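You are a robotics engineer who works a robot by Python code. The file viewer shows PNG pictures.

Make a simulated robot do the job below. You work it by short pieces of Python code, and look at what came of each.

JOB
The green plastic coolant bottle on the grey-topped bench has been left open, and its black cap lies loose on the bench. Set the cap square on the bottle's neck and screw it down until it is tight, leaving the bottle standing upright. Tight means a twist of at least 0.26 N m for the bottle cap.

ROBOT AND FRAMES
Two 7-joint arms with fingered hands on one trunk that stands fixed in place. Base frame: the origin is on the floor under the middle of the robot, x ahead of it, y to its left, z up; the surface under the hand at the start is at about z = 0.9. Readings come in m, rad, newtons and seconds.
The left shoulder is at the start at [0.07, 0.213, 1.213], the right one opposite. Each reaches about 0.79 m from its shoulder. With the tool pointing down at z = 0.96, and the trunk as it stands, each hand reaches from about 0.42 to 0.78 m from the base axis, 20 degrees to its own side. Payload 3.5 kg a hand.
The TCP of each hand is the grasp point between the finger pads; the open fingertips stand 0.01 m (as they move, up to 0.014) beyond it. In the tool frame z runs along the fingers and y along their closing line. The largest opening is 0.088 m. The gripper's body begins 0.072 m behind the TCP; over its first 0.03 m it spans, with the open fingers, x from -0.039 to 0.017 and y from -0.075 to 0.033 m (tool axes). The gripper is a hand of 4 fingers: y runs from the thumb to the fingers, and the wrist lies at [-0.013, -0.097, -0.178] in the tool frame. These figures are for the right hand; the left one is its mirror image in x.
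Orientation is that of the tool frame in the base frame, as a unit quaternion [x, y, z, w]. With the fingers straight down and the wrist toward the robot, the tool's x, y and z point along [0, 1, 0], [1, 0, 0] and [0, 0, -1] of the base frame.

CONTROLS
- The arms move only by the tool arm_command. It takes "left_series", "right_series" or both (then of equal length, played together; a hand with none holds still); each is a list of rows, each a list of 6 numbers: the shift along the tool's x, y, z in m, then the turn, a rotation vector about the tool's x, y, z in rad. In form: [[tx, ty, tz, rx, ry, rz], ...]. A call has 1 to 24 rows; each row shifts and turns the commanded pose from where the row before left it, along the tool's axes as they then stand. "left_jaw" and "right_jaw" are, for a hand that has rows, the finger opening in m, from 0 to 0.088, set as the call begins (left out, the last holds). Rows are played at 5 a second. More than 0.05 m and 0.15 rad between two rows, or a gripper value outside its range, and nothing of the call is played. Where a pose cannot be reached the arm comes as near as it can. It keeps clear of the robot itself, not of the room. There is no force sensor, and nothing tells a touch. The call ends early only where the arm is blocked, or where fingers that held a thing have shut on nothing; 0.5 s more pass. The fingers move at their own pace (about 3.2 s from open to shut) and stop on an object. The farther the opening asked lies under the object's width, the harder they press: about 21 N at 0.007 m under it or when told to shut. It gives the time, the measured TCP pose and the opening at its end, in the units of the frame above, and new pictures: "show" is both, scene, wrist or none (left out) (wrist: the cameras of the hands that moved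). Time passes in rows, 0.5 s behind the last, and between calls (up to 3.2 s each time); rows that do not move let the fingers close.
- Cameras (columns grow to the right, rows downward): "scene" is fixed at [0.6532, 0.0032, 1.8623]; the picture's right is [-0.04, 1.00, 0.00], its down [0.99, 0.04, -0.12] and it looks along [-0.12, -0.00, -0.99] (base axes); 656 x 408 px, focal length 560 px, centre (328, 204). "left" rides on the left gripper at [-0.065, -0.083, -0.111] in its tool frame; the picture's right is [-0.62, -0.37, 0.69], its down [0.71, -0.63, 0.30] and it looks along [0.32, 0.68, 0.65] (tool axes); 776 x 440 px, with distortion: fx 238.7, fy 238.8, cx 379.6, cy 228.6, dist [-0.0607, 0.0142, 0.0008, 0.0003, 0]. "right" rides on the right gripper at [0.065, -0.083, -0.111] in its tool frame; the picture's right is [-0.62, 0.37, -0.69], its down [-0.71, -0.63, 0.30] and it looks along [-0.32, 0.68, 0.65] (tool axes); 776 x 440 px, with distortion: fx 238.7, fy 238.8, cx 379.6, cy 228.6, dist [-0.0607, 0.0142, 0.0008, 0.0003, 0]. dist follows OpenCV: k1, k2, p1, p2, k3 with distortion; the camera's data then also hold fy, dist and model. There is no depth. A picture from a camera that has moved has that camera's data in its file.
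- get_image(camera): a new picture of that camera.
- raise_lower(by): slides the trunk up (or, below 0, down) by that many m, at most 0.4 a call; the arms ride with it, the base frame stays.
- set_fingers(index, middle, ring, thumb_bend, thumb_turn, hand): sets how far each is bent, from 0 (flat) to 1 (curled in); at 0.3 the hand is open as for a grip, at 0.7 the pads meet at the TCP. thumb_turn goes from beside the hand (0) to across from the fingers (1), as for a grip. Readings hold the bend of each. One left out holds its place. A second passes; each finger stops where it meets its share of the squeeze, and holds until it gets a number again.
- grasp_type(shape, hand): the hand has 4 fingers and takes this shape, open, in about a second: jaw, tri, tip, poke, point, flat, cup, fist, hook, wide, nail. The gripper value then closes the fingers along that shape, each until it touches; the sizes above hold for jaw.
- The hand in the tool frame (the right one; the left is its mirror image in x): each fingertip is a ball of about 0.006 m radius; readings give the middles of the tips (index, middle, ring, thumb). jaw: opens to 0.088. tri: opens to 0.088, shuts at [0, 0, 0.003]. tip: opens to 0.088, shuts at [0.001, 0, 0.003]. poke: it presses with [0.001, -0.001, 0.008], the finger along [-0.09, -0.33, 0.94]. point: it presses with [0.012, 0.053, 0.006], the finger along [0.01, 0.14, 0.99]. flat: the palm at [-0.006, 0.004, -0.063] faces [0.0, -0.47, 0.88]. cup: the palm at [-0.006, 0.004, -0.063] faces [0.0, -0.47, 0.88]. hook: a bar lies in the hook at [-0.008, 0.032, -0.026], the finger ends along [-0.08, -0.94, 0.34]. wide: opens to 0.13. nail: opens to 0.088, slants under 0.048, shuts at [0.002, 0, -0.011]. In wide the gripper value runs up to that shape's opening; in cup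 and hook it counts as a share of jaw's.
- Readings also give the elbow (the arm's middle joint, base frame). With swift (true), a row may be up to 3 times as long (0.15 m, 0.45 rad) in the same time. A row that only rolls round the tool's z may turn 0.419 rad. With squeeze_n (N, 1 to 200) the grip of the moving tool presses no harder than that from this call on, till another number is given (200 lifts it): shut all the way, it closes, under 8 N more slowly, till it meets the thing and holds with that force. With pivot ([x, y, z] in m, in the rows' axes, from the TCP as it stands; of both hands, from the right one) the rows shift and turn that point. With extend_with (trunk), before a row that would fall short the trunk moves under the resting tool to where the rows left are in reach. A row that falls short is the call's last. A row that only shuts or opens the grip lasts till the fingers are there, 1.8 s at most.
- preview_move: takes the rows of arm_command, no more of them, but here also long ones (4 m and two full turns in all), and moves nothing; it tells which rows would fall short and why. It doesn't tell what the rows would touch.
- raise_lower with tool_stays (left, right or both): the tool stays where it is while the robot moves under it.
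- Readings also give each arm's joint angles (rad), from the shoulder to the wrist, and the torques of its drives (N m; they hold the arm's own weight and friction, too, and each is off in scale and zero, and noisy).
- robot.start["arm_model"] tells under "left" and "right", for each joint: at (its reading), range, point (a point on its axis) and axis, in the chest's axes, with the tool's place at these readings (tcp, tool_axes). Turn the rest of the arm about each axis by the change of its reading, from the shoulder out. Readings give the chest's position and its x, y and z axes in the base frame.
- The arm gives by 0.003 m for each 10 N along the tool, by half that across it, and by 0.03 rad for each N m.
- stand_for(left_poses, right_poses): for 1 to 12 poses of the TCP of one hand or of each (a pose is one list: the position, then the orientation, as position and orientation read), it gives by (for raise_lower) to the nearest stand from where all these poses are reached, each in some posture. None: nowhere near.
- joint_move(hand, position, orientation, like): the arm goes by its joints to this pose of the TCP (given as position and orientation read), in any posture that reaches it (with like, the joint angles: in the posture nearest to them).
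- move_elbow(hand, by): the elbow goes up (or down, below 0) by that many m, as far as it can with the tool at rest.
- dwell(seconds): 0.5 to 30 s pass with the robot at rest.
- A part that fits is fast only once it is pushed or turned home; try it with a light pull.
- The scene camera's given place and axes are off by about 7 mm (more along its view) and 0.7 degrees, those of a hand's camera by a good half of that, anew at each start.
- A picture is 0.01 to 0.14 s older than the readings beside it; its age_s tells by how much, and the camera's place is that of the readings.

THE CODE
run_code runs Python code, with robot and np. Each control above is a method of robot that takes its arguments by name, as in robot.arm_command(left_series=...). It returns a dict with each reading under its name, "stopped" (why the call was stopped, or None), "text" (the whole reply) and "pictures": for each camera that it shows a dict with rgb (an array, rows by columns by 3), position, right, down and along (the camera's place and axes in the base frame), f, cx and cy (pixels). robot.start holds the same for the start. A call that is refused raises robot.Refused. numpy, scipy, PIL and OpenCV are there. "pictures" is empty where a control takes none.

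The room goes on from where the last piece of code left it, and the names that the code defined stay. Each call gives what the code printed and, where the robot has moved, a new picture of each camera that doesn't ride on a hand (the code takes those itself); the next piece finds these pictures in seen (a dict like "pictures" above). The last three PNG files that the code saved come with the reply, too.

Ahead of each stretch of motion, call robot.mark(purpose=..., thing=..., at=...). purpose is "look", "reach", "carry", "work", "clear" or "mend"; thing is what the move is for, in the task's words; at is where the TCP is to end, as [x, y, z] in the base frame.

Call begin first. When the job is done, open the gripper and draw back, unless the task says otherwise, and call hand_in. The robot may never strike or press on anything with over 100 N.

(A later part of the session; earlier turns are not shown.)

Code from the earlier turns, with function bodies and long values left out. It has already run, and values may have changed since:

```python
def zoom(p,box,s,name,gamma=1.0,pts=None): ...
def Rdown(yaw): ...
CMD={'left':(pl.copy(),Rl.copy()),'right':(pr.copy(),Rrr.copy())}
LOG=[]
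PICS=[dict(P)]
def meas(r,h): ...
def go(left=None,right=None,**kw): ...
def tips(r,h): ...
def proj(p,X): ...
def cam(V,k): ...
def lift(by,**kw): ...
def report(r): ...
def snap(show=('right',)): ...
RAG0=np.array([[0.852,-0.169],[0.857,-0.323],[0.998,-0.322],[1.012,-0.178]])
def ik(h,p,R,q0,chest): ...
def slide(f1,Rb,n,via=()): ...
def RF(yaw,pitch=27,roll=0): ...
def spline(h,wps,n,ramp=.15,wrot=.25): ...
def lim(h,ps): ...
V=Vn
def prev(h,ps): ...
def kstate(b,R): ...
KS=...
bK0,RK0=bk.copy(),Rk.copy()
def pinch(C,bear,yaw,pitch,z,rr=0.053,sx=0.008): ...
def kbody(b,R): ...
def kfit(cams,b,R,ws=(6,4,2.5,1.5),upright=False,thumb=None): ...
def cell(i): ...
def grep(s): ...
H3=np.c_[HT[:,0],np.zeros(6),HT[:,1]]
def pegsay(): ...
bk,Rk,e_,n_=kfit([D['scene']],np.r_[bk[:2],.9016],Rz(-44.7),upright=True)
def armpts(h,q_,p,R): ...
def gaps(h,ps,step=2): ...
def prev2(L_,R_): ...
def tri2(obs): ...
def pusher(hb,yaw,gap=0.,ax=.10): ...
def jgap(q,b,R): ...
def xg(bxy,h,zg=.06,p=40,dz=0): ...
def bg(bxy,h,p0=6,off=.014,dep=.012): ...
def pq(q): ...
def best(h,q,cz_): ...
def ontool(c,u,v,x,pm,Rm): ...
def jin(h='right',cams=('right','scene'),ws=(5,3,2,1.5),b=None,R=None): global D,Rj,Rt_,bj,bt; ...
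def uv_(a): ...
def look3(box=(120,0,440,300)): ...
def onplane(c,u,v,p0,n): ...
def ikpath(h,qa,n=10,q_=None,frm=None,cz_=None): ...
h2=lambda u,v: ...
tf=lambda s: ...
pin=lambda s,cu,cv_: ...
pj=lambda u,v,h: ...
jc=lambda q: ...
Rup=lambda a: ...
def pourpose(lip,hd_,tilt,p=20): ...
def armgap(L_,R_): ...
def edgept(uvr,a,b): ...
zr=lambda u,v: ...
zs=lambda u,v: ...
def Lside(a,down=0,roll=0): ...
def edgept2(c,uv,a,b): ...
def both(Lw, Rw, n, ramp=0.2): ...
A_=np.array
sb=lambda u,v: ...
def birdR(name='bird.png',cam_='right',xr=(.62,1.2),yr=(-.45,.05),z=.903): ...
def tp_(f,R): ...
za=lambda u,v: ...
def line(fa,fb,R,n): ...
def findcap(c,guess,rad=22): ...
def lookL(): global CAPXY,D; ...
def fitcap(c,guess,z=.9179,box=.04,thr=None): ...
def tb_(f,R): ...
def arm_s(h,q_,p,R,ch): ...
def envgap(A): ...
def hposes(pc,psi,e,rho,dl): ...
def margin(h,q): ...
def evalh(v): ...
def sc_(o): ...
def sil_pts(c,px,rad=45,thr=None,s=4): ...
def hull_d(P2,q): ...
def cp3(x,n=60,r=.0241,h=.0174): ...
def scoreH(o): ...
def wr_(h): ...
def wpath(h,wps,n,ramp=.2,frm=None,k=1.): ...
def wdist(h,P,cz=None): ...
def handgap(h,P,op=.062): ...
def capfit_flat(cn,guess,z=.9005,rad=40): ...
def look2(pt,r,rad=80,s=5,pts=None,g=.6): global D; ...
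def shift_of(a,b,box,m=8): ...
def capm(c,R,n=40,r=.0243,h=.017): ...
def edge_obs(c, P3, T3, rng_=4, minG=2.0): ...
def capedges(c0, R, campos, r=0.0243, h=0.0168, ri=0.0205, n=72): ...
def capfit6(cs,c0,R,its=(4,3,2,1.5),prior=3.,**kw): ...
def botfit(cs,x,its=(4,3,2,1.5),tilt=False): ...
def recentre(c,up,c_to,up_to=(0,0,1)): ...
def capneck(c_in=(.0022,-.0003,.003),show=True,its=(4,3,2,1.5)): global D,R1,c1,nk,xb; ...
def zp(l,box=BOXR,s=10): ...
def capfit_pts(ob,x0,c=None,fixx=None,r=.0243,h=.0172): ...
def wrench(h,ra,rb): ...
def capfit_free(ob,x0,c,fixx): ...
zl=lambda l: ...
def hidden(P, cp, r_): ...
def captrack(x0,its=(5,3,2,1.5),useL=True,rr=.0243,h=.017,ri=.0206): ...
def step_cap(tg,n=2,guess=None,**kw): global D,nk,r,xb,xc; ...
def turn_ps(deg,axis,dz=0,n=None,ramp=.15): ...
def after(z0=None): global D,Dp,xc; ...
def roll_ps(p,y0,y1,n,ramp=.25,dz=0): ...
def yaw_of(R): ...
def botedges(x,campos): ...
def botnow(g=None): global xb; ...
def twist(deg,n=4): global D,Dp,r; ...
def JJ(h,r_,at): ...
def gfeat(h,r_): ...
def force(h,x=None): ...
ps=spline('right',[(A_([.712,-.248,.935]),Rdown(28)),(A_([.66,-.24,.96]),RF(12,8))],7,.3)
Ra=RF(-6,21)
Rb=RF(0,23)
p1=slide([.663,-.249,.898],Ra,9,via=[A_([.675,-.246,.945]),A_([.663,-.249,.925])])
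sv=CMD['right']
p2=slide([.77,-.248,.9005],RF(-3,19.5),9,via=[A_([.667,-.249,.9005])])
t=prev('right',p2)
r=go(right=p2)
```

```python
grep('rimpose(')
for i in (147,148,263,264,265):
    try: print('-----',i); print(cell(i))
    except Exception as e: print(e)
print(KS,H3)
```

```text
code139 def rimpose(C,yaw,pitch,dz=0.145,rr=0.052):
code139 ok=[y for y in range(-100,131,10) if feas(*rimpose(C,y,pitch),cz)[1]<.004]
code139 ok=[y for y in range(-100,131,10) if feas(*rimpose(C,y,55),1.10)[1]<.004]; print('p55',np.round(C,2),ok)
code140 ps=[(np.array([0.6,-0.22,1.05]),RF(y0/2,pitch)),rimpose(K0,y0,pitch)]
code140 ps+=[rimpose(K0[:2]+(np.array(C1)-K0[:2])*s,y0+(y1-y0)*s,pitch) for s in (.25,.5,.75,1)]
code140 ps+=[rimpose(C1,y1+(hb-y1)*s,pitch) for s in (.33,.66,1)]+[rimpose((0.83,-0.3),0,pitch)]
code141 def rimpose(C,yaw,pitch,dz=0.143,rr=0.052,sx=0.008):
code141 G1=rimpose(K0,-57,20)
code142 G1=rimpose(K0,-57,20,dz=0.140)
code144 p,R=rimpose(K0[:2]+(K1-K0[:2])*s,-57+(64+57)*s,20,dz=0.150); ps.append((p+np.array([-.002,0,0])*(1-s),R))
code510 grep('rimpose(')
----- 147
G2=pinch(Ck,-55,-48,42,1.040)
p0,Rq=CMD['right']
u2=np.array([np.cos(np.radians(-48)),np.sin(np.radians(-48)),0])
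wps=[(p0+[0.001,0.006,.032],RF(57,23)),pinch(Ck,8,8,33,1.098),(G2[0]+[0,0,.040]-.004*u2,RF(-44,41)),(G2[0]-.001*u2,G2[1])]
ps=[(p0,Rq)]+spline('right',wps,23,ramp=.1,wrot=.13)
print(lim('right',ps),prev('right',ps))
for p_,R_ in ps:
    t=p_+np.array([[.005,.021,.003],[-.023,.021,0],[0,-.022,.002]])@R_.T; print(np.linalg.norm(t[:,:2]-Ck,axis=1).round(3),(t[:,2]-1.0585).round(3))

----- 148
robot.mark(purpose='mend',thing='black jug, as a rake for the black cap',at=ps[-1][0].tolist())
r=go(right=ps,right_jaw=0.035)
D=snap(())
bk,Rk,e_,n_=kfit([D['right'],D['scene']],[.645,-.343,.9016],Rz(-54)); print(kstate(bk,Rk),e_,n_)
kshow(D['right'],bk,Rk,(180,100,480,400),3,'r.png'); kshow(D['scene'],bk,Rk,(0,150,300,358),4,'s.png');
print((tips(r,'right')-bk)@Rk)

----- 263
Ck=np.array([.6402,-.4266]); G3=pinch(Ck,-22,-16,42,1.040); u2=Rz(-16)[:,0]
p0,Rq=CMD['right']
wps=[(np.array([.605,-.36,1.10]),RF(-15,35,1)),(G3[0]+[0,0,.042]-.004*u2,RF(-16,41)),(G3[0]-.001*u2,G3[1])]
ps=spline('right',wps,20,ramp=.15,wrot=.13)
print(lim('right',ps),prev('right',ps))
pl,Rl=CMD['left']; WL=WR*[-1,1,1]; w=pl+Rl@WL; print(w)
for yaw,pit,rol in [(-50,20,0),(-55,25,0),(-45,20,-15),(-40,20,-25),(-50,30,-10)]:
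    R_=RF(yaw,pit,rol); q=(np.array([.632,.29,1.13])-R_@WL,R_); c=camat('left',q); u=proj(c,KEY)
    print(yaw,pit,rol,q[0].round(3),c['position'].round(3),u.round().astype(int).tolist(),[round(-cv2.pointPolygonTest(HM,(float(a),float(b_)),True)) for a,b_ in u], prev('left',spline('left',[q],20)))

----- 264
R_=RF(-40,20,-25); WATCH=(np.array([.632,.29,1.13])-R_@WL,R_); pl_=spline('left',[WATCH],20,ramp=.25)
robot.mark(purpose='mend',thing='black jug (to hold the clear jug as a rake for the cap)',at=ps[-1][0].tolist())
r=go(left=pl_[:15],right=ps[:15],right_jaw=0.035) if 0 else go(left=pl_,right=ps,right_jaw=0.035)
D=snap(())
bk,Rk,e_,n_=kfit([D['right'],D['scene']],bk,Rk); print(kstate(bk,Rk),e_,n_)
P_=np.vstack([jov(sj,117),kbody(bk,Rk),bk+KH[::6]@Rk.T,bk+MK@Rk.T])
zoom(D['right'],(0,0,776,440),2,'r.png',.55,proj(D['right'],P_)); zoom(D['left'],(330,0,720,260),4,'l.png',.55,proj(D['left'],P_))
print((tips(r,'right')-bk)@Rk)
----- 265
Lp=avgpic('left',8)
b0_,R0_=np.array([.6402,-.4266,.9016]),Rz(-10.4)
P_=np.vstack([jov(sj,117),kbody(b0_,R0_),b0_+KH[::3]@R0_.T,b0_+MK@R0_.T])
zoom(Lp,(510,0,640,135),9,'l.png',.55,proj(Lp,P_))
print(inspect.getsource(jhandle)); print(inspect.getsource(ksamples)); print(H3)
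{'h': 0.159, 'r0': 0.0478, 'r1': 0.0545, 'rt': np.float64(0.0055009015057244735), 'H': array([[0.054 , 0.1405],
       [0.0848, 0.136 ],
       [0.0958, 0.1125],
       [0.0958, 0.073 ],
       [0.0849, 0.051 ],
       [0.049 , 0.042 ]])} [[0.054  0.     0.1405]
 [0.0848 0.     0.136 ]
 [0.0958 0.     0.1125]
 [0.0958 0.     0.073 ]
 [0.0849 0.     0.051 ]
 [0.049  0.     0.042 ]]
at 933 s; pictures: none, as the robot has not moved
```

```python
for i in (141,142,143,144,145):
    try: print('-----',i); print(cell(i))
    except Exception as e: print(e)
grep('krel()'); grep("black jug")
for i,x in enumerate(LOG):
    p,R=meas(x,'right')
    if x['right_width']<.04 and 1.02<p[2]<1.07 and p[1]<-.25: print(i,x['time_s'],p.round(3),round(yaw_of(R)),round(np.degrees(np.arcsin(R[2,1]))),x['right_shape'],x['right_width'],x['chest position'][2],x['right_joint angles'])
```

```text
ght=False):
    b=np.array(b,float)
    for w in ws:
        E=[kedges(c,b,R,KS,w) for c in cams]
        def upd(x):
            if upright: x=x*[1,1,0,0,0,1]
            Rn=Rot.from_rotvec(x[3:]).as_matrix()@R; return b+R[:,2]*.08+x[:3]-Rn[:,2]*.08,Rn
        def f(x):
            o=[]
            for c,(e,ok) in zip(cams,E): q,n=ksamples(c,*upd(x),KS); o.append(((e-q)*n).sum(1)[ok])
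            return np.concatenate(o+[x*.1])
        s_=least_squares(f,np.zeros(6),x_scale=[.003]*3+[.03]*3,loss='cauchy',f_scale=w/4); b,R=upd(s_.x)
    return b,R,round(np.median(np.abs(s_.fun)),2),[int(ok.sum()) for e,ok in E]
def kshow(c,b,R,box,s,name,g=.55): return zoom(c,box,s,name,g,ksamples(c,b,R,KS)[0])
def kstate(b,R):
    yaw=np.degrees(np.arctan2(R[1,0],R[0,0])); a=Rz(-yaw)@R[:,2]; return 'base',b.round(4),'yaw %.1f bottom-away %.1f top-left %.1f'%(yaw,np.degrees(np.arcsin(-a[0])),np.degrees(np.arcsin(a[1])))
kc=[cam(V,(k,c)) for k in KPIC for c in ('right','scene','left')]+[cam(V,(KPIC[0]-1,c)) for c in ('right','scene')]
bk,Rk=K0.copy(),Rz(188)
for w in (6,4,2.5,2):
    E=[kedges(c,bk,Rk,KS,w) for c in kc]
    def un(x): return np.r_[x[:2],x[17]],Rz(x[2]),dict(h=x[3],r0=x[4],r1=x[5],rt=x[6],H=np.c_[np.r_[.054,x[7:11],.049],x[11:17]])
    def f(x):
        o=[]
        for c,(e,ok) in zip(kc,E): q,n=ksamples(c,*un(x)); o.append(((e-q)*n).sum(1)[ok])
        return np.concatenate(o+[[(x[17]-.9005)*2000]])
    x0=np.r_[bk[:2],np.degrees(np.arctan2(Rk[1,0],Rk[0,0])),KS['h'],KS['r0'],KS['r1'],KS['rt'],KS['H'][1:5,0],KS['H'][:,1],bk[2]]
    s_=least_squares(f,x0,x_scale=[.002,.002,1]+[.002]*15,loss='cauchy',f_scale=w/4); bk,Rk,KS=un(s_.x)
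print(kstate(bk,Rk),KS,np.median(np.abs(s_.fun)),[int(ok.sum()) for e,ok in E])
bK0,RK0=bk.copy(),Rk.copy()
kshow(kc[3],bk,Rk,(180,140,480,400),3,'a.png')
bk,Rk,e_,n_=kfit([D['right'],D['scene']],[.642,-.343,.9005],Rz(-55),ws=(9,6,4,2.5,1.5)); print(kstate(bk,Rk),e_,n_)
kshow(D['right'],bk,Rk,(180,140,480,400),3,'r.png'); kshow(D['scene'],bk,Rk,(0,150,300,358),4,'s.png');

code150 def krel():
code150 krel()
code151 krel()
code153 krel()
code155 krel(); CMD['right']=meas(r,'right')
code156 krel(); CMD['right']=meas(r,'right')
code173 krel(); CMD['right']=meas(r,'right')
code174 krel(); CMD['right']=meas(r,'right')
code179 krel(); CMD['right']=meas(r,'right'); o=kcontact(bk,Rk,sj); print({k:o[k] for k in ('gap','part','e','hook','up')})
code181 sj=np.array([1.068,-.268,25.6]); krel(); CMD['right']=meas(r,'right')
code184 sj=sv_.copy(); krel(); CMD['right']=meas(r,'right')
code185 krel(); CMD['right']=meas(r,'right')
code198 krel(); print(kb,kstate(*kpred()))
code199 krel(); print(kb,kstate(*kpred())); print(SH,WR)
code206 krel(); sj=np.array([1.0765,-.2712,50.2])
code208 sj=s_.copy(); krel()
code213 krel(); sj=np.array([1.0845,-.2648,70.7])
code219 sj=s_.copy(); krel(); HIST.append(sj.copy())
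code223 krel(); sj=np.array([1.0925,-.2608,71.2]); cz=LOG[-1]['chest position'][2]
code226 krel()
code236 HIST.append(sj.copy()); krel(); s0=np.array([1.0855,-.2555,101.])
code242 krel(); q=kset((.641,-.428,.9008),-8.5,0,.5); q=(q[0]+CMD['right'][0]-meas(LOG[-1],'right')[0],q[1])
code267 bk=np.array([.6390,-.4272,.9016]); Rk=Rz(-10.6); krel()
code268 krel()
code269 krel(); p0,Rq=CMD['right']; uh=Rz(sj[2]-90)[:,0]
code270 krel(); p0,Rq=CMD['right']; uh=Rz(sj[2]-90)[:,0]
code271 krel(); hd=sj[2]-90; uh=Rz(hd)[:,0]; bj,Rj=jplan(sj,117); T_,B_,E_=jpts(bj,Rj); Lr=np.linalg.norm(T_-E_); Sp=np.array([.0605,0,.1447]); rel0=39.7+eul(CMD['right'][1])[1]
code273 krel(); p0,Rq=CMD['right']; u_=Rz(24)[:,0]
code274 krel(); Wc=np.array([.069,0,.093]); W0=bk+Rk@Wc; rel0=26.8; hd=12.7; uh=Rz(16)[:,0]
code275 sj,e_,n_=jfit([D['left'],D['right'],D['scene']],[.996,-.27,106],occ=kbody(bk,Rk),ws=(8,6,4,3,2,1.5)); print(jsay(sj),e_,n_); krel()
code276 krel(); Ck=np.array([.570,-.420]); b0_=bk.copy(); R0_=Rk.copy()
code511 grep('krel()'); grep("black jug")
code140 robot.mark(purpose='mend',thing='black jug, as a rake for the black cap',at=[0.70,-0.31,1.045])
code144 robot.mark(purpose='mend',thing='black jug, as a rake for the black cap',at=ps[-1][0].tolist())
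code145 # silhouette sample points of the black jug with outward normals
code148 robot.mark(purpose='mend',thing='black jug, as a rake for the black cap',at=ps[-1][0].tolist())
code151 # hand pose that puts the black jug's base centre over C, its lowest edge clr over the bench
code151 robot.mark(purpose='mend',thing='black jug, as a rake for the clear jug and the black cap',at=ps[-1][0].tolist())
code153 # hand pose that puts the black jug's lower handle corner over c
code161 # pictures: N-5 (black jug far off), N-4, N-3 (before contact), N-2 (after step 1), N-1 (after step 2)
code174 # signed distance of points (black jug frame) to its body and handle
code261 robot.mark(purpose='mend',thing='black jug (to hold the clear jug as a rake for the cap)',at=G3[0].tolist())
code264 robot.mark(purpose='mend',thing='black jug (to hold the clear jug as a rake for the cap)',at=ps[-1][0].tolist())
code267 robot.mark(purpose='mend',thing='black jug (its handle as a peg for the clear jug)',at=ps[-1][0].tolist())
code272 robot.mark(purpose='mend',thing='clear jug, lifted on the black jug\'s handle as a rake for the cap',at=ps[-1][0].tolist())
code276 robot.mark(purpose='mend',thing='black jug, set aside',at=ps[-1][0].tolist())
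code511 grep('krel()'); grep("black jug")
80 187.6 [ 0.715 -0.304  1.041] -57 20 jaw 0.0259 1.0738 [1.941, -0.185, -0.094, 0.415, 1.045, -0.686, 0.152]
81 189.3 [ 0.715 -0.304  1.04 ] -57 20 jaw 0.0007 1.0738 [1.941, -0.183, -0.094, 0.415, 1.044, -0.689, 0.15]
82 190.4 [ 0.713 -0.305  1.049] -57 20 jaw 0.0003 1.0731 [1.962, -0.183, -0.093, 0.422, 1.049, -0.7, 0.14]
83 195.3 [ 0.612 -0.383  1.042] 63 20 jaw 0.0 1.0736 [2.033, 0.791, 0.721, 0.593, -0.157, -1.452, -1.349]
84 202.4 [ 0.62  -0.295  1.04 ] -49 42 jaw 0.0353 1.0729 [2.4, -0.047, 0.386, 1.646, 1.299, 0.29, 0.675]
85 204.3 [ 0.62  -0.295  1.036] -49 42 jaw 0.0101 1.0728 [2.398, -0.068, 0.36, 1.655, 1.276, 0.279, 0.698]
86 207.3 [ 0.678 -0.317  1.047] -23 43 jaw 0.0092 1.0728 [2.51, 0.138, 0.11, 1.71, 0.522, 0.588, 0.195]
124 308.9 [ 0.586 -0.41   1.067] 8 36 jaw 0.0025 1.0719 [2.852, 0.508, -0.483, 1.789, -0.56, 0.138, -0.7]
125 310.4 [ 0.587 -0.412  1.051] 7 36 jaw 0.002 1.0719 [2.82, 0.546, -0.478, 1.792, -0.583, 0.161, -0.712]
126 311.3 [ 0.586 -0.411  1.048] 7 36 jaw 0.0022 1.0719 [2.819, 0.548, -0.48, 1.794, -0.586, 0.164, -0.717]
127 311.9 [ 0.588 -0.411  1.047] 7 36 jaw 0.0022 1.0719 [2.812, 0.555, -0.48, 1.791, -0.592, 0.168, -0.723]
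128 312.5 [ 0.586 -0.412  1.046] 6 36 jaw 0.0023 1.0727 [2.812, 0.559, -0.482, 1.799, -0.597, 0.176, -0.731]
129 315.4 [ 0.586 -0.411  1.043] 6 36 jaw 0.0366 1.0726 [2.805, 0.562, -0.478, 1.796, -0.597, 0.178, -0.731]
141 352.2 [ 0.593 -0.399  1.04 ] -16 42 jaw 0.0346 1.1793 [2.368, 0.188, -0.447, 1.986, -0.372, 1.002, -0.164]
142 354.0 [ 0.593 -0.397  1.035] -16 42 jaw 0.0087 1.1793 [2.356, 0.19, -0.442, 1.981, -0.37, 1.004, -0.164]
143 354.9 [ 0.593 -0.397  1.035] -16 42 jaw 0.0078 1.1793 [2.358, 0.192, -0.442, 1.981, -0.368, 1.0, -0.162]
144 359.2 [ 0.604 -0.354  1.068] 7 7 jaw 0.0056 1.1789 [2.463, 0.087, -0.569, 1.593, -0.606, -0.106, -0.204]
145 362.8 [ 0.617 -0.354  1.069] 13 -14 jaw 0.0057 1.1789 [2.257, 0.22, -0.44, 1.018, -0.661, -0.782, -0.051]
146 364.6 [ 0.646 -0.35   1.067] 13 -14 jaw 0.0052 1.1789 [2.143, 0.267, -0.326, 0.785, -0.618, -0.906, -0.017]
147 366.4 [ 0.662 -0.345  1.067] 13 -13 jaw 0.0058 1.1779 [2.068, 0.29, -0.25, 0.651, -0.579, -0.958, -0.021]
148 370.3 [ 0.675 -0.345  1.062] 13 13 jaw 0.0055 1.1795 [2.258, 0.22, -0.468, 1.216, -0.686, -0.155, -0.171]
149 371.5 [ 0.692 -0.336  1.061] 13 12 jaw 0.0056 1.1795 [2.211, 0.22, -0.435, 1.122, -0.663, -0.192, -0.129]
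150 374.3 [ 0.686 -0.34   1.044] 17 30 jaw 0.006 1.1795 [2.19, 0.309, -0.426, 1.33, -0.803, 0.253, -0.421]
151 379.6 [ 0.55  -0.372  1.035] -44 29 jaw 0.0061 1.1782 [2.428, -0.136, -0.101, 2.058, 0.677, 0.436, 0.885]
at 933 s; pictures: none, as the robot has not moved
```

```python
print(kstate(bK0,RK0),kstate(bk,Rk))
for cz in (1.06,1.09,1.12):
    ch=A_([.004,0,cz]); qn=A_(LOG[-1]['right_joint angles'])
    print(cz,'rag',[(x,)+tuple((ik('right',*tp_([x,-.247,.9005],RF(0,19.5)),qn,ch)[0][3],)) for x in (.865,.875,.885)])
    for pitch in (22,29,36):
        a=[(y,ik('right',*pinch(bk,y+5,y,pitch,1.038),A_([2,.9,.7,.6,-.15,-1.45,-1.35]),ch)) for y in (50,56,62,68)]
        b=[(y,ik('right',*pinch(bK0,y+5,y,pitch,1.038),A_([1.94,-.18,-.09,.5,1.05,-.68,.15]),ch)) for y in (-55,-60,-65,-70)]
        print('  ',pitch,[(y,float(q[3]),round(margin('right',q),2),float(e)) for y,(q,e) in a+b])
```

```text
('base', array([ 0.7361, -0.3485,  0.9016]), 'yaw -168.6 bottom-away -0.0 top-left 0.0') ('base', array([ 0.5711, -0.4196,  0.9016]), 'yaw -44.2 bottom-away -0.0 top-left 0.0')
1.06 rag [(0.865, np.float64(0.7)), (0.875, np.float64(0.54)), (0.885, np.float64(0.2))]
   22 [(50, 1.07, 0.35, 0.0), (56, 0.87, 0.57, 0.0), (62, 0.61, 0.41, 0.0), (68, 0.2, 0.15, 0.0304), (-55, 0.66, 0.24, 0.0), (-60, 0.41, 0.16, 0.0), (-65, 0.34, 0.15, 0.0), (-70, 0.2, 0.17, 0.0137)]
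   29 [(50, 1.09, 0.38, 0.0), (56, 0.88, 0.62, 0.0), (62, 0.6, 0.4, 0.0), (68, 0.2, 0.15, 0.0405), (-55, 0.82, 0.21, 0.0), (-60, 0.45, 0.15, 0.0), (-65, 0.38, 0.1, 0.0), (-70, 0.26, 0.15, 0.0001)]
   36 [(50, 1.1, 0.44, 0.0), (56, 0.88, 0.62, 0.0), (62, 0.59, 0.39, 0.0), (68, 0.2, 0.15, 0.0497), (-55, 0.91, 0.16, 0.0), (-60, 0.58, 0.13, 0.0), (-65, 0.4, 0.07, 0.0), (-70, 0.3, 0.1, 0.0001)]
1.09 rag [(0.865, np.float64(0.65)), (0.875, np.float64(0.47)), (0.885, np.float64(0.2))]
   22 [(50, 1.11, 0.39, 0.0), (56, 0.92, 0.6, 0.0), (62, 0.68, 0.47, 0.0), (68, 0.2, 0.16, 0.0077), (-55, 0.75, 0.25, 0.0), (-60, 0.43, 0.18, 0.0), (-65, 0.37, 0.14, 0.0), (-70, 0.23, 0.19, 0.0001)]
   29 [(50, 1.12, 0.42, 0.0), (56, 0.91, 0.66, 0.0), (62, 0.66, 0.45, 0.0), (68, 0.2, 0.15, 0.0226), (-55, 0.87, 0.21, 0.0), (-60, 0.53, 0.16, 0.0), (-65, 0.39, 0.1, 0.0), (-70, 0.29, 0.13, 0.0001)]
   36 [(50, 1.12, 0.52, 0.0), (56, 0.9, 0.65, 0.0), (62, 0.64, 0.43, 0.0), (68, 0.2, 0.15, 0.037), (-55, 0.94, 0.16, 0.0), (-60, 0.64, 0.13, 0.0), (-65, 0.4, 0.07, 0.0), (-70, 0.32, 0.09, 0.0)]
1.12 rag [(0.865, np.float64(0.57)), (0.875, np.float64(0.28)), (0.885, np.float64(0.2))]
   22 [(50, 1.14, 0.44, 0.0), (56, 0.95, 0.65, 0.0), (62, 0.72, 0.52, 0.0), (68, 0.33, 0.24, 0.0), (-55, 0.81, 0.25, 0.0), (-60, 0.47, 0.19, 0.0), (-65, 0.38, 0.14, 0.0), (-70, 0.27, 0.17, 0.0001)]
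   29 [(50, 1.14, 0.49, 0.0), (56, 0.93, 0.7, 0.0), (62, 0.69, 0.48, 0.0), (68, 0.2, 0.17, 0.0121), (-55, 0.9, 0.21, 0.0), (-60, 0.59, 0.16, 0.0), (-65, 0.39, 0.1, 0.0), (-70, 0.31, 0.12, 0.0001)]
   36 [(50, 1.12, 0.62, 0.0), (56, 0.91, 0.67, 0.0), (62, 0.65, 0.45, 0.0), (68, 0.2, 0.16, 0.0315), (-55, 0.95, 0.16, 0.0), (-60, 0.66, 0.13, 0.0), (-65, 0.4, 0.07, 0.0), (-70, 0.33, 0.08, 0.0)]
at 933 s; pictures: none, as the robot has not moved
```

```python
keepR=CMD['right']; keepL=CMD['left']
r=lift(-.107,tool_stays='right'); CMD['right']=keepR; CMD['left']=(keepL[0]-A_([0,0,.107]),keepL[1])
f_=force('right'); print(f_,tips(r,'right'))
p2=slide([.875,-.244,.9005],RF(1,19.5),9)
t=prev('right',p2); print(lim('right',p2),t,gaps('right',p2)); assert t.startswith('every') and -12<f_[2]<-1
r=go(right=p2); print(force('right'),tips(r,'right'))
D=snap(('left',))
```

```text
t 935.2 stopped None chest [0.0033, -0.0002, 1.0907]
right [ 0.6986 -0.2349  0.8674] err mm [0. 0. 0.] rot [-0.0013 -0.0181 -0.0095] w 0.1352 bend [0.04, 0.05, 0.07, 0.0, 0.17]
   tips [[0.0076, 0.076, -0.0156], [-0.0087, 0.0837, -0.0114], [-0.0259, 0.0761, -0.0143], [0.0878, -0.0432, -0.0619]]
   q [2.037, 0.396, 0.463, 1.44, 0.272, 0.391, -0.433] tau [11.39, -0.64, 2.54, -2.23, 0.11, -0.43, -0.02]
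[ 0.48 -0.04 -6.03  0.04  0.13 -0.01] [[ 0.7646 -0.2314  0.9087]
 [ 0.7723 -0.2482  0.9074]
 [ 0.7631 -0.2648  0.9075]
 [ 0.642  -0.1434  0.9102]]
(np.float64(0.014), np.float64(0.01)) every row is in reach
 ('bottle 0.184 black 0.069 table -0.008 ikerr -0.000', array([ 1.63,  0.15,  0.46,  0.44,  0.15, -0.2 , -0.49]))
t 937.5 stopped None chest [0.0031, 0.0, 1.0908]
right [ 0.8042 -0.2377  0.8696] err mm [ 1.5 -1.4  3.3] rot [-0.0085 -0.0196 -0.0089] w 0.1352 bend [0.05, 0.05, 0.07, 0.0, 0.17]
   tips [[0.0076, 0.076, -0.0156], [-0.0087, 0.0837, -0.0114], [-0.0261, 0.0755, -0.0122], [0.0878, -0.0432, -0.0619]]
   q [1.635, 0.155, 0.468, 0.463, 0.148, -0.166, -0.501] tau [13.92, 0.02, 1.16, -2.72, 0.11, -0.52, -0.04]
[-3.48  0.6  -4.4  -0.04  0.02 -0.04] [[ 0.8698 -0.2292  0.9109]
 [ 0.8786 -0.2454  0.9098]
 [ 0.8708 -0.2629  0.9078]
 [ 0.7412 -0.1501  0.9116]]
at 937 s; pictures: scene, left.png
```

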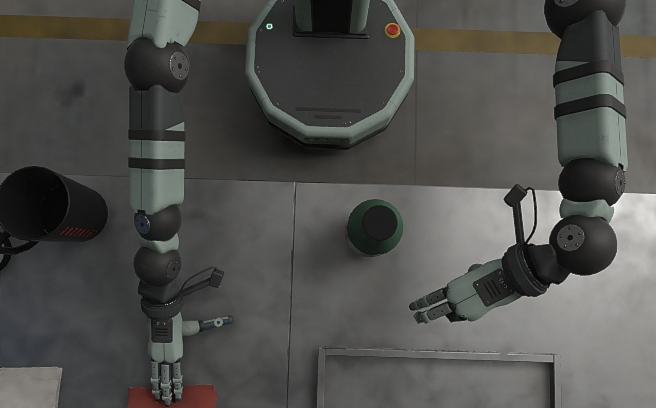

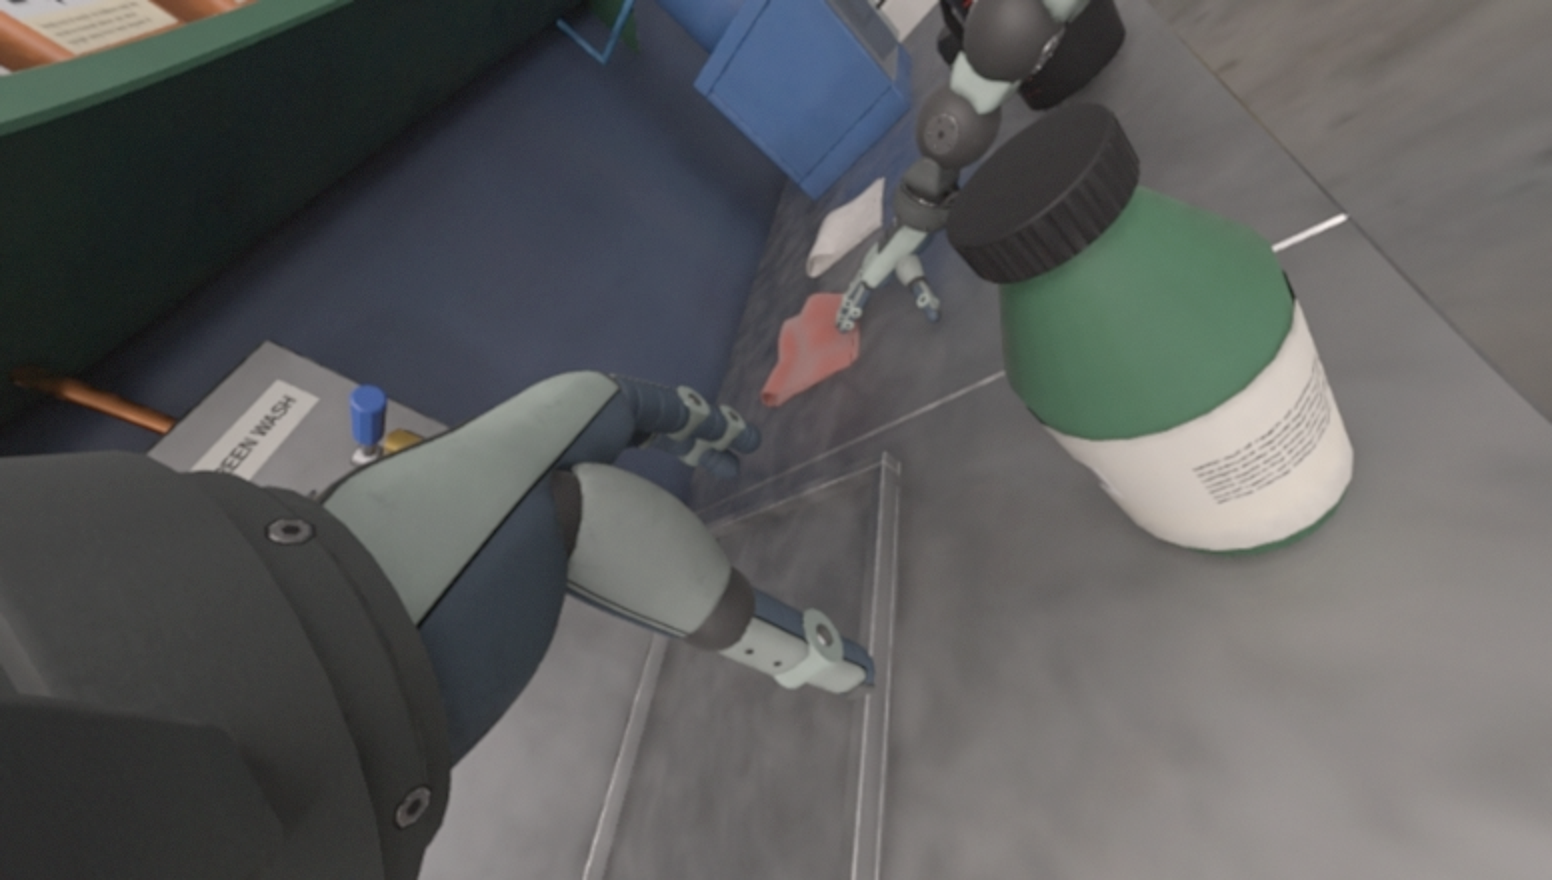

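```python
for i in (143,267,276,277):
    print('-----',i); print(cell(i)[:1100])
b_,R_,e_,n_=kfit([D['scene'],cam(V,(len(PICS)-7,'right'))],bk,Rk); print(kstate(b_,R_),e_,n_)
G5=pinch(bk,65,60,29,1.041); u2=uv_(60)
p0,Ra=CMD['right']
pa=spline('right',[(p0+[-.006,0,.035],Ra)],3,.4)
sv=CMD['right']; CMD['right']=pa[-1]
pb=spline('right',[(A_([.735,-.27,1.03]),RF(14,22)),(A_([.62,-.39,1.105]),RF(44,27)),(G5[0]+[0,0,.046]-.003*u2,RF(60,29)),(G5[0]-.001*u2,G5[1])],21,.2,.15)
CMD['right']=sv
print(lim('right',pa+pb),prev('right',pa+pb),gaps('right',pa+pb,1))
for p_,R_ in pb[6:]:
    t=p_+np.array([[.005,.022,.003],[-.023,.022,0],[0,-.023,.002]])@R_.T; print(p_.round(3),np.linalg.norm(t[:,:2]-bk[:2],axis=1).round(3),(t[:,2]-1.0605).round(3))
```

```text
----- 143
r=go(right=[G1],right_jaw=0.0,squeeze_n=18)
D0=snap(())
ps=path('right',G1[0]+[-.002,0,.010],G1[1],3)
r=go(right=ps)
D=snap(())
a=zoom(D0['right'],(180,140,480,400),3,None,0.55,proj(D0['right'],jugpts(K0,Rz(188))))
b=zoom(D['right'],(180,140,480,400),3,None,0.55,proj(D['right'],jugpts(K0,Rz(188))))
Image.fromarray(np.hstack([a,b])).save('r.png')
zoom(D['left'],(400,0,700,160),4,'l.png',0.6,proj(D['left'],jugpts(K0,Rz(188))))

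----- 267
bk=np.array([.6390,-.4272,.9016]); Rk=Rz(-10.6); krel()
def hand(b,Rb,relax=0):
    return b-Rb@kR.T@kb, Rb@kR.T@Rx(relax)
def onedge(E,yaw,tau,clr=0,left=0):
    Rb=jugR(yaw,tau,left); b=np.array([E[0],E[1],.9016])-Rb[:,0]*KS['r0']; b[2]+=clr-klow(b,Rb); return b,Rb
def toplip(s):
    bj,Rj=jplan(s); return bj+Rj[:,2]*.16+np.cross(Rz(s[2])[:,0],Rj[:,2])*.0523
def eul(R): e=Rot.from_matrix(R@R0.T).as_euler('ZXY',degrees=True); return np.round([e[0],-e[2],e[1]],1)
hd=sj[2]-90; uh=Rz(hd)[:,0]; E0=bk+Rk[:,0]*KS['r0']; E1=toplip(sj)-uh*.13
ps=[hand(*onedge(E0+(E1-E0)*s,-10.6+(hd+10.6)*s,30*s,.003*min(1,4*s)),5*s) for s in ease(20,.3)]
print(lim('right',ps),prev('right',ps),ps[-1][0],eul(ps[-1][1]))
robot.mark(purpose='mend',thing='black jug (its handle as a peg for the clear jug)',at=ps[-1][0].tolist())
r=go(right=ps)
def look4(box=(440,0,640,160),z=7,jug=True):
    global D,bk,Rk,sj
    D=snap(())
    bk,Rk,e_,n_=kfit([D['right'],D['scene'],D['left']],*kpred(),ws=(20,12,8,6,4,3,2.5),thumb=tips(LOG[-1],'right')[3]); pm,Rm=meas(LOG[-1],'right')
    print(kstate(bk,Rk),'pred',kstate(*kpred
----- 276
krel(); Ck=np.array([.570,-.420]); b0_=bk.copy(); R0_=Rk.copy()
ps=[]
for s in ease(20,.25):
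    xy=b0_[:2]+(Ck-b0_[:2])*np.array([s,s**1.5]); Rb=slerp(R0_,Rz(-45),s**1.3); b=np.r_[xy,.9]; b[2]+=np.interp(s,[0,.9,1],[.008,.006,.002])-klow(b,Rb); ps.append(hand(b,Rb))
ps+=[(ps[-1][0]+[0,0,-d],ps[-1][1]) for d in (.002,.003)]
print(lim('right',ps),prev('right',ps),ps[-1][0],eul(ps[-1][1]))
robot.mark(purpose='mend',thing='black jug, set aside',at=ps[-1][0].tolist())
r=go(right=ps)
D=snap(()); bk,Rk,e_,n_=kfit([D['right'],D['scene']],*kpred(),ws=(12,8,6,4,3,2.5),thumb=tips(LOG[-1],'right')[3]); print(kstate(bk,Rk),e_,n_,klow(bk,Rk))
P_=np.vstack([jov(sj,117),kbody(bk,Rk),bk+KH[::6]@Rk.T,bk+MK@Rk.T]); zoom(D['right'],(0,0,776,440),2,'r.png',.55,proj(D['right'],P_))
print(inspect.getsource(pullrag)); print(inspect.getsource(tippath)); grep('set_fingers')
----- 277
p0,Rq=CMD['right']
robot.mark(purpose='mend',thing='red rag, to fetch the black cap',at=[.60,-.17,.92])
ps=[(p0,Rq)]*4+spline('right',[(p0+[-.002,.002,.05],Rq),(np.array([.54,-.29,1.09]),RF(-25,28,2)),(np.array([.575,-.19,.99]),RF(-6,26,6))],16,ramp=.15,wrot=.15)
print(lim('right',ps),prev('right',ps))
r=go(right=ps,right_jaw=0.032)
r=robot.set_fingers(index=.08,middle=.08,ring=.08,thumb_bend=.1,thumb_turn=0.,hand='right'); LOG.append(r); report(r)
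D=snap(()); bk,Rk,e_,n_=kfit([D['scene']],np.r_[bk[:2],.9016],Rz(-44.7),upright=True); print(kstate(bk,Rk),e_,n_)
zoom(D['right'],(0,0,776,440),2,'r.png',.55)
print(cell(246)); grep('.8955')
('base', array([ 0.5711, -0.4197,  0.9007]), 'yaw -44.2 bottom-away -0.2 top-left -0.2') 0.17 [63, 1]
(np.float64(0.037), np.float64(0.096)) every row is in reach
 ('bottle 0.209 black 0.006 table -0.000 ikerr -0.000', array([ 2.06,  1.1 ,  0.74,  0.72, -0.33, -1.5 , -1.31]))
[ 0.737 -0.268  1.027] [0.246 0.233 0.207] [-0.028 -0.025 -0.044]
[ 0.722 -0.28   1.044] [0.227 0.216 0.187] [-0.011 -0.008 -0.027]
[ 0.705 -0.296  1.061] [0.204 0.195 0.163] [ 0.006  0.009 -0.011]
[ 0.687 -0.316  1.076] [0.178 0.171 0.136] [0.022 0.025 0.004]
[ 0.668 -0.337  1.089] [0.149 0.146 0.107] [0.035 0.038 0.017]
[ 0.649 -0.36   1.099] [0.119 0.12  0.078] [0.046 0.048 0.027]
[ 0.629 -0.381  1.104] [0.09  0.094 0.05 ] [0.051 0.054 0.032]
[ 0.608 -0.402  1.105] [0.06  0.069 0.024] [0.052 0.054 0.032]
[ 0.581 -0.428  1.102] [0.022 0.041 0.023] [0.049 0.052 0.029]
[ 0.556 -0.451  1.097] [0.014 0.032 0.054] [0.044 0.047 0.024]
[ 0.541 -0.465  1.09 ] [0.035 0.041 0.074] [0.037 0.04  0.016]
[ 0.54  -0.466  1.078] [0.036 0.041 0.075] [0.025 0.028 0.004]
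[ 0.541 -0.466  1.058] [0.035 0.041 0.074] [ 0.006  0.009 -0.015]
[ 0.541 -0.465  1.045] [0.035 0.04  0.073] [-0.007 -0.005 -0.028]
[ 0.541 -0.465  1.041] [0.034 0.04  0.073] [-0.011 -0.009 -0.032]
at 937 s; pictures: scene
```

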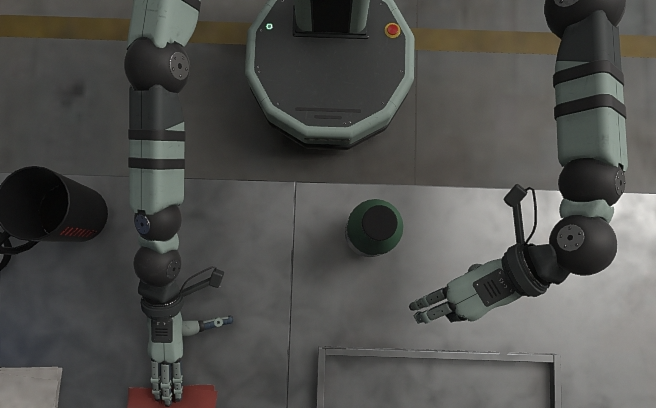

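```python
G5=pinch(bk,65,60,29,1.039)
sv=CMD['right']; CMD['right']=pa[-1]
pb=spline('right',[(A_([.74,-.26,1.04]),RF(12,22)),(A_([.625,-.385,1.118]),RF(44,27)),(G5[0]+[0,0,.055]-.002*u2,RF(60,29))],19,.2,.15)
CMD['right']=sv
g=gaps('right',pa+pb,1); print(lim('right',pa+pb),g); assert prev('right',pa+pb).startswith('every') and float(g[0].split()[3])>.03
robot.mark(purpose='mend',thing='black jug, back to its place',at=[float(x) for x in G5[0].round(4)])
r=go(right=pa); r=go(right=pb,right_jaw=.035)
D=snap(('left',)); zoom(D['right'],(0,0,776,440),2,'right.png',.55,proj(D['right'],np.vstack([kbody(bk,Rk),np.c_[RAG0,[.905]*4]])))
print(((tips(r,'right')-bk)).round(4),np.linalg.norm(tips(r,'right')[:,:2]-bk[:2],axis=1))
```

```text
(np.float64(0.034), np.float64(0.105)) ('bottle 0.209 black 0.059 table -0.000 ikerr -0.000', array([ 2.13,  1.04,  0.76,  0.61, -0.27, -1.6 , -1.26]))
t 939.2 stopped None chest [0.0053, 0.0008, 1.0905]
right [ 0.7952 -0.2376  0.9   ] err mm [-1.5 -1.3 -1.3] rot [-0.0054 -0.0009 -0.0026] w 0.1348 bend [0.06, 0.08, 0.07, 0.0, 0.17]
   tips [[0.0075, 0.0747, -0.0136], [-0.0086, 0.0804, -0.0071], [-0.0263, 0.0748, -0.0134], [0.0878, -0.0432, -0.0619]]
   q [1.796, 0.206, 0.464, 0.684, 0.19, -0.126, -0.503] tau [17.26, 0.47, 2.52, -5.38, -0.48, 0.53, 0.04]
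t 944.7 stopped None chest [0.0039, -0.0009, 1.0892]
right [ 0.5362 -0.4642  1.0932] err mm [-4.6  1.2 -0.8] rot [-0.0019 -0.0011 -0.0034] w 0.0353 bend [0.55, 0.54, 0.54, 0.53, 1.0]
   tips [[0.0051, 0.0229, 0.0026], [-0.0094, 0.0236, 0.003], [-0.0227, 0.0232, -0.0005], [0.0001, -0.0248, 0.0015]]
   q [2.264, 1.044, 0.67, 0.709, 0.105, -1.55, -1.59] tau [10.61, -6.7, 4.2, -1.98, -0.6, 0.13, 0.05]
[[-0.0286 -0.0236  0.2004]
 [-0.0157 -0.0302  0.2004]
 [-0.0052 -0.0386  0.2033]
 [-0.0455 -0.0627  0.1783]] [0.0371 0.034  0.039  0.0775]
at 945 s; pictures: scene, left.png, right.png
```

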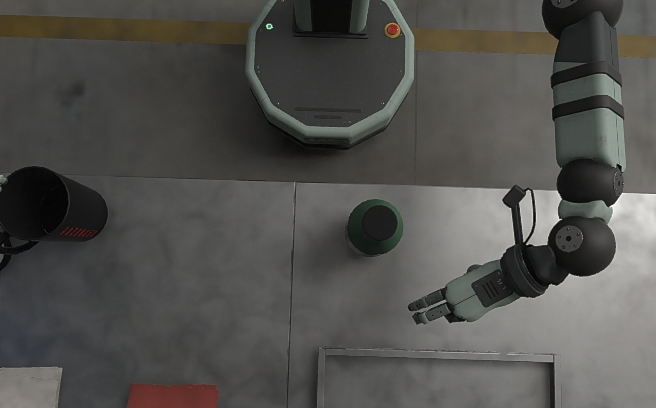

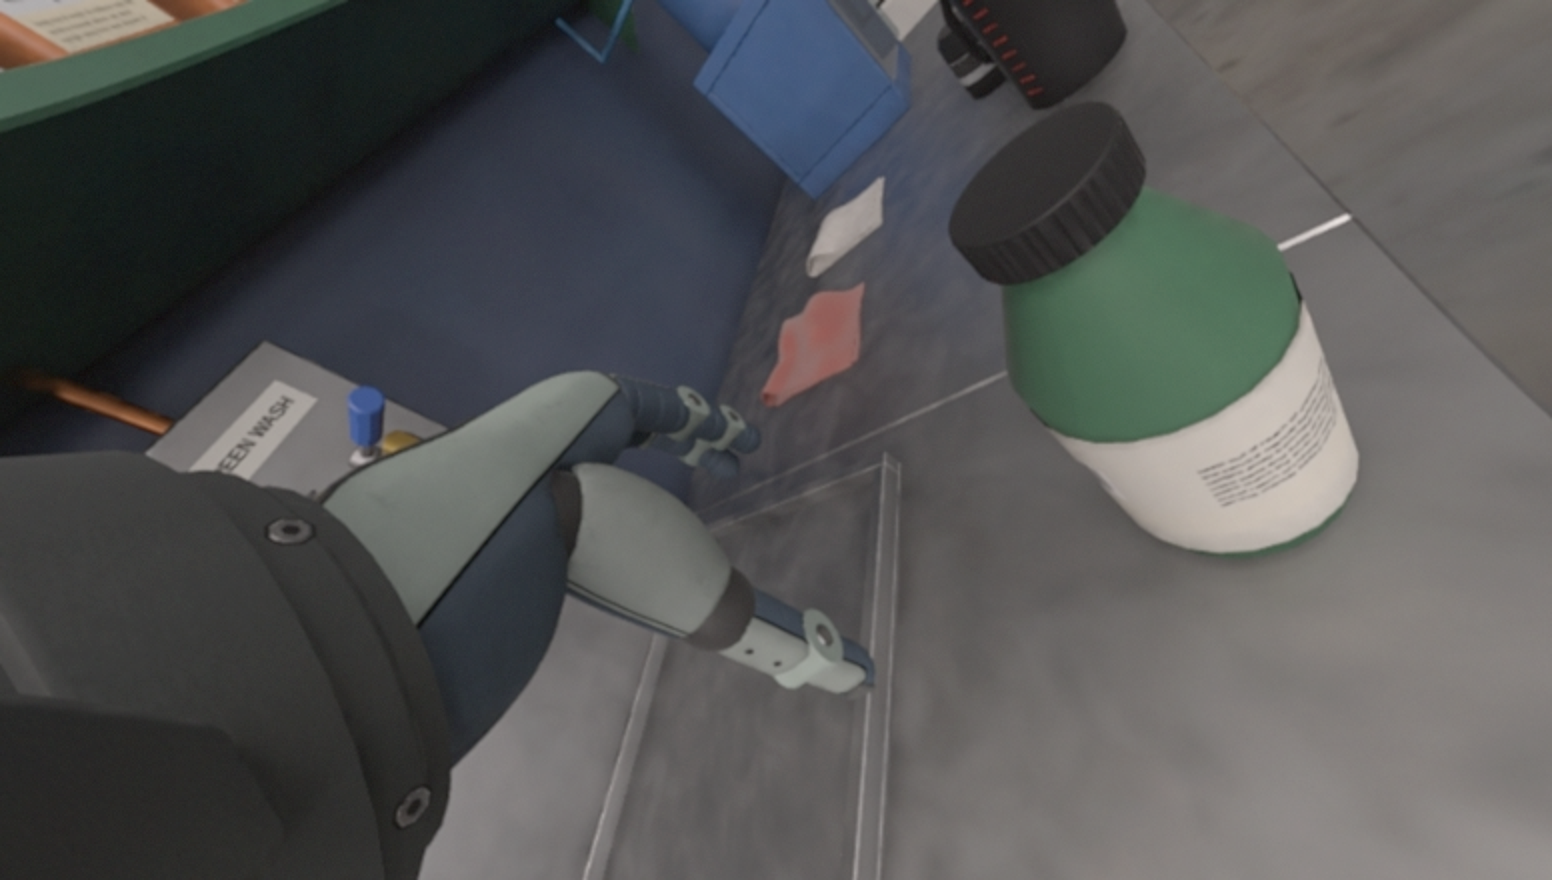

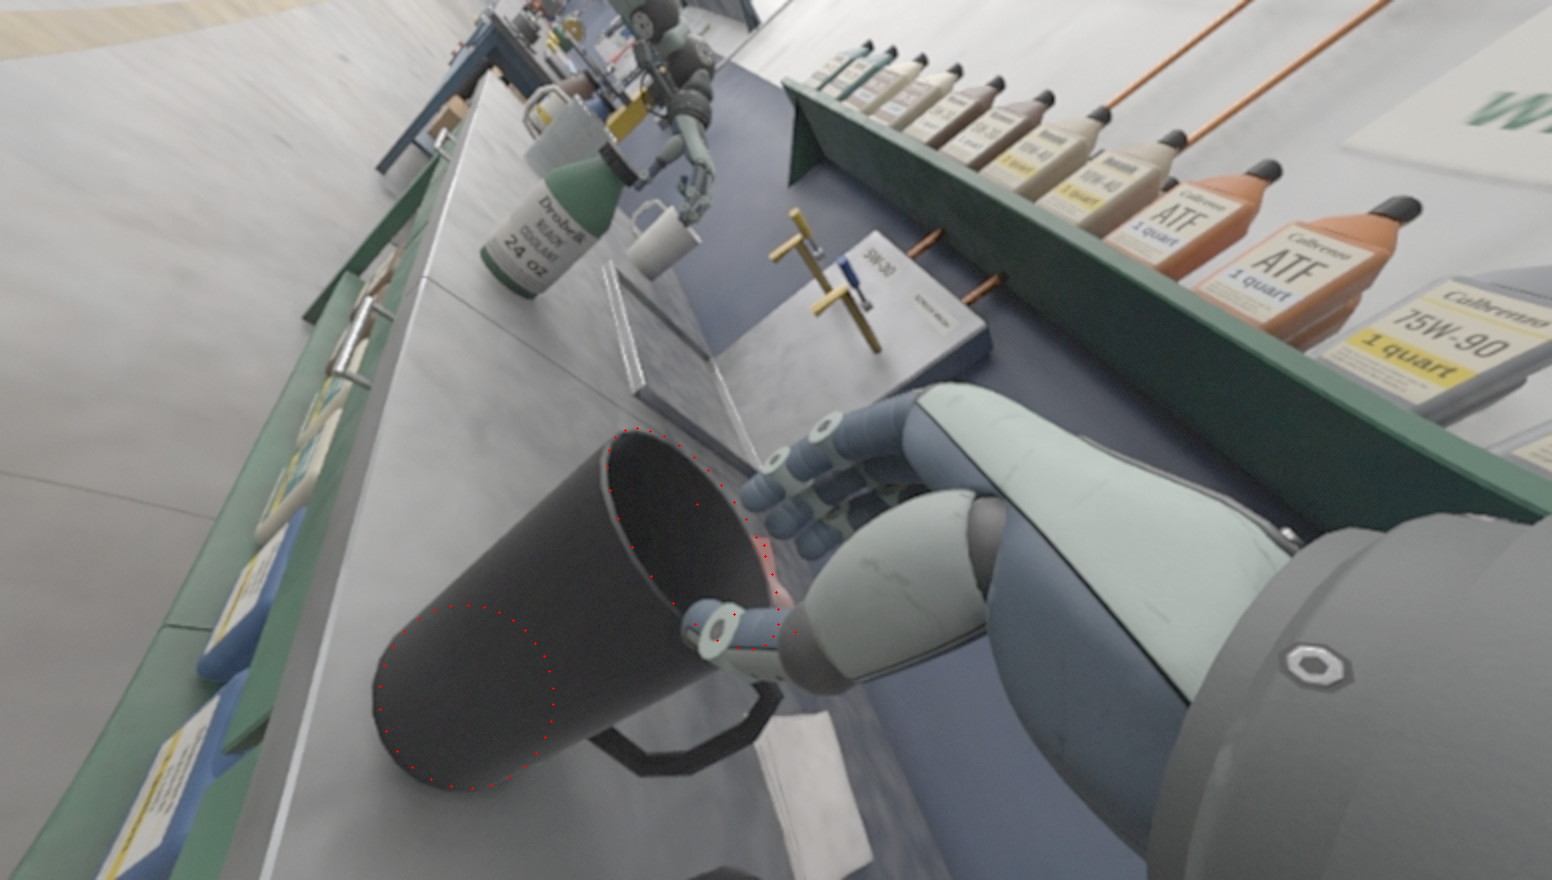

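```python
G5=(G5[0]+[.002,-.0005,0],G5[1])
r=go(right=spline('right',[G5],6,.3))
D=snap(()); b_,R_,e_,n_=kfit([D['right'],D['scene']],bk,Rk,upright=True); print(kstate(b_,R_),e_,n_)
rad=np.linalg.norm(tips(r,'right')[:,:2]-b_[:2],axis=1); print(rad,tips(r,'right')[:,2])
assert rad[:3].max()<.046 and rad[3]>.063
r=go(right=[G5]*4,right_jaw=0,squeeze_n=16)
D=snap(()); bk,Rk,e_,n_=kfit([D['right'],D['scene']],b_,R_,thumb=tips(r,'right')[3]); print(kstate(bk,Rk),e_,n_)
zoom(D['right'],(0,0,776,440),2,'right.png',.55,proj(D['right'],kbody(bk,Rk)));
```

```text
t 946.3 stopped None chest [0.0038, -0.001, 1.0892]
right [ 0.5412 -0.4645  1.0397] err mm [-2.6 -0.3  0.7] rot [-0.0016  0.0002 -0.0011] w 0.0353 bend [0.55, 0.54, 0.54, 0.53, 1.0]
   tips [[0.0051, 0.0229, 0.0026], [-0.0094, 0.0236, 0.003], [-0.0227, 0.0232, -0.0005], [0.0001, -0.0248, 0.0015]]
   q [2.164, 1.101, 0.702, 0.791, 0.056, -1.466, -1.634] tau [10.19, -6.84, 5.15, -2.58, -0.68, -0.05, 0.03]
('base', array([ 0.5706, -0.4193,  0.9016]), 'yaw -43.9 bottom-away -0.0 top-left 0.0') 0.32 [41, 58]
[0.0335 0.0324 0.0392 0.0749] [1.0485 1.0485 1.0514 1.0264]
t 949.2 stopped None chest [0.0041, -0.0009, 1.0891]
right [ 0.5415 -0.4642  1.0397] err mm [-2.3 -0.   0.7] rot [-0.0039  0.0009 -0.0007] w 0.0019 bend [0.71, 0.71, 0.67, 0.68, 1.0]
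   tips [[0.0056, 0.0042, 0.0031], [-0.0086, 0.0043, 0.0039], [-0.0232, 0.01, 0.0002], [0.0004, -0.0083, 0.0016]]
   q [2.168, 1.098, 0.696, 0.789, 0.056, -1.466, -1.634] tau [10.97, -6.24, 5.24, -2.4, -0.76, 0.12, 0.01]
('base', array([ 0.5701, -0.4207,  0.9003]), 'yaw -42.9 bottom-away -0.1 top-left 0.2') 0.26 [76, 59]
at 949 s; pictures: scene, right.png
```

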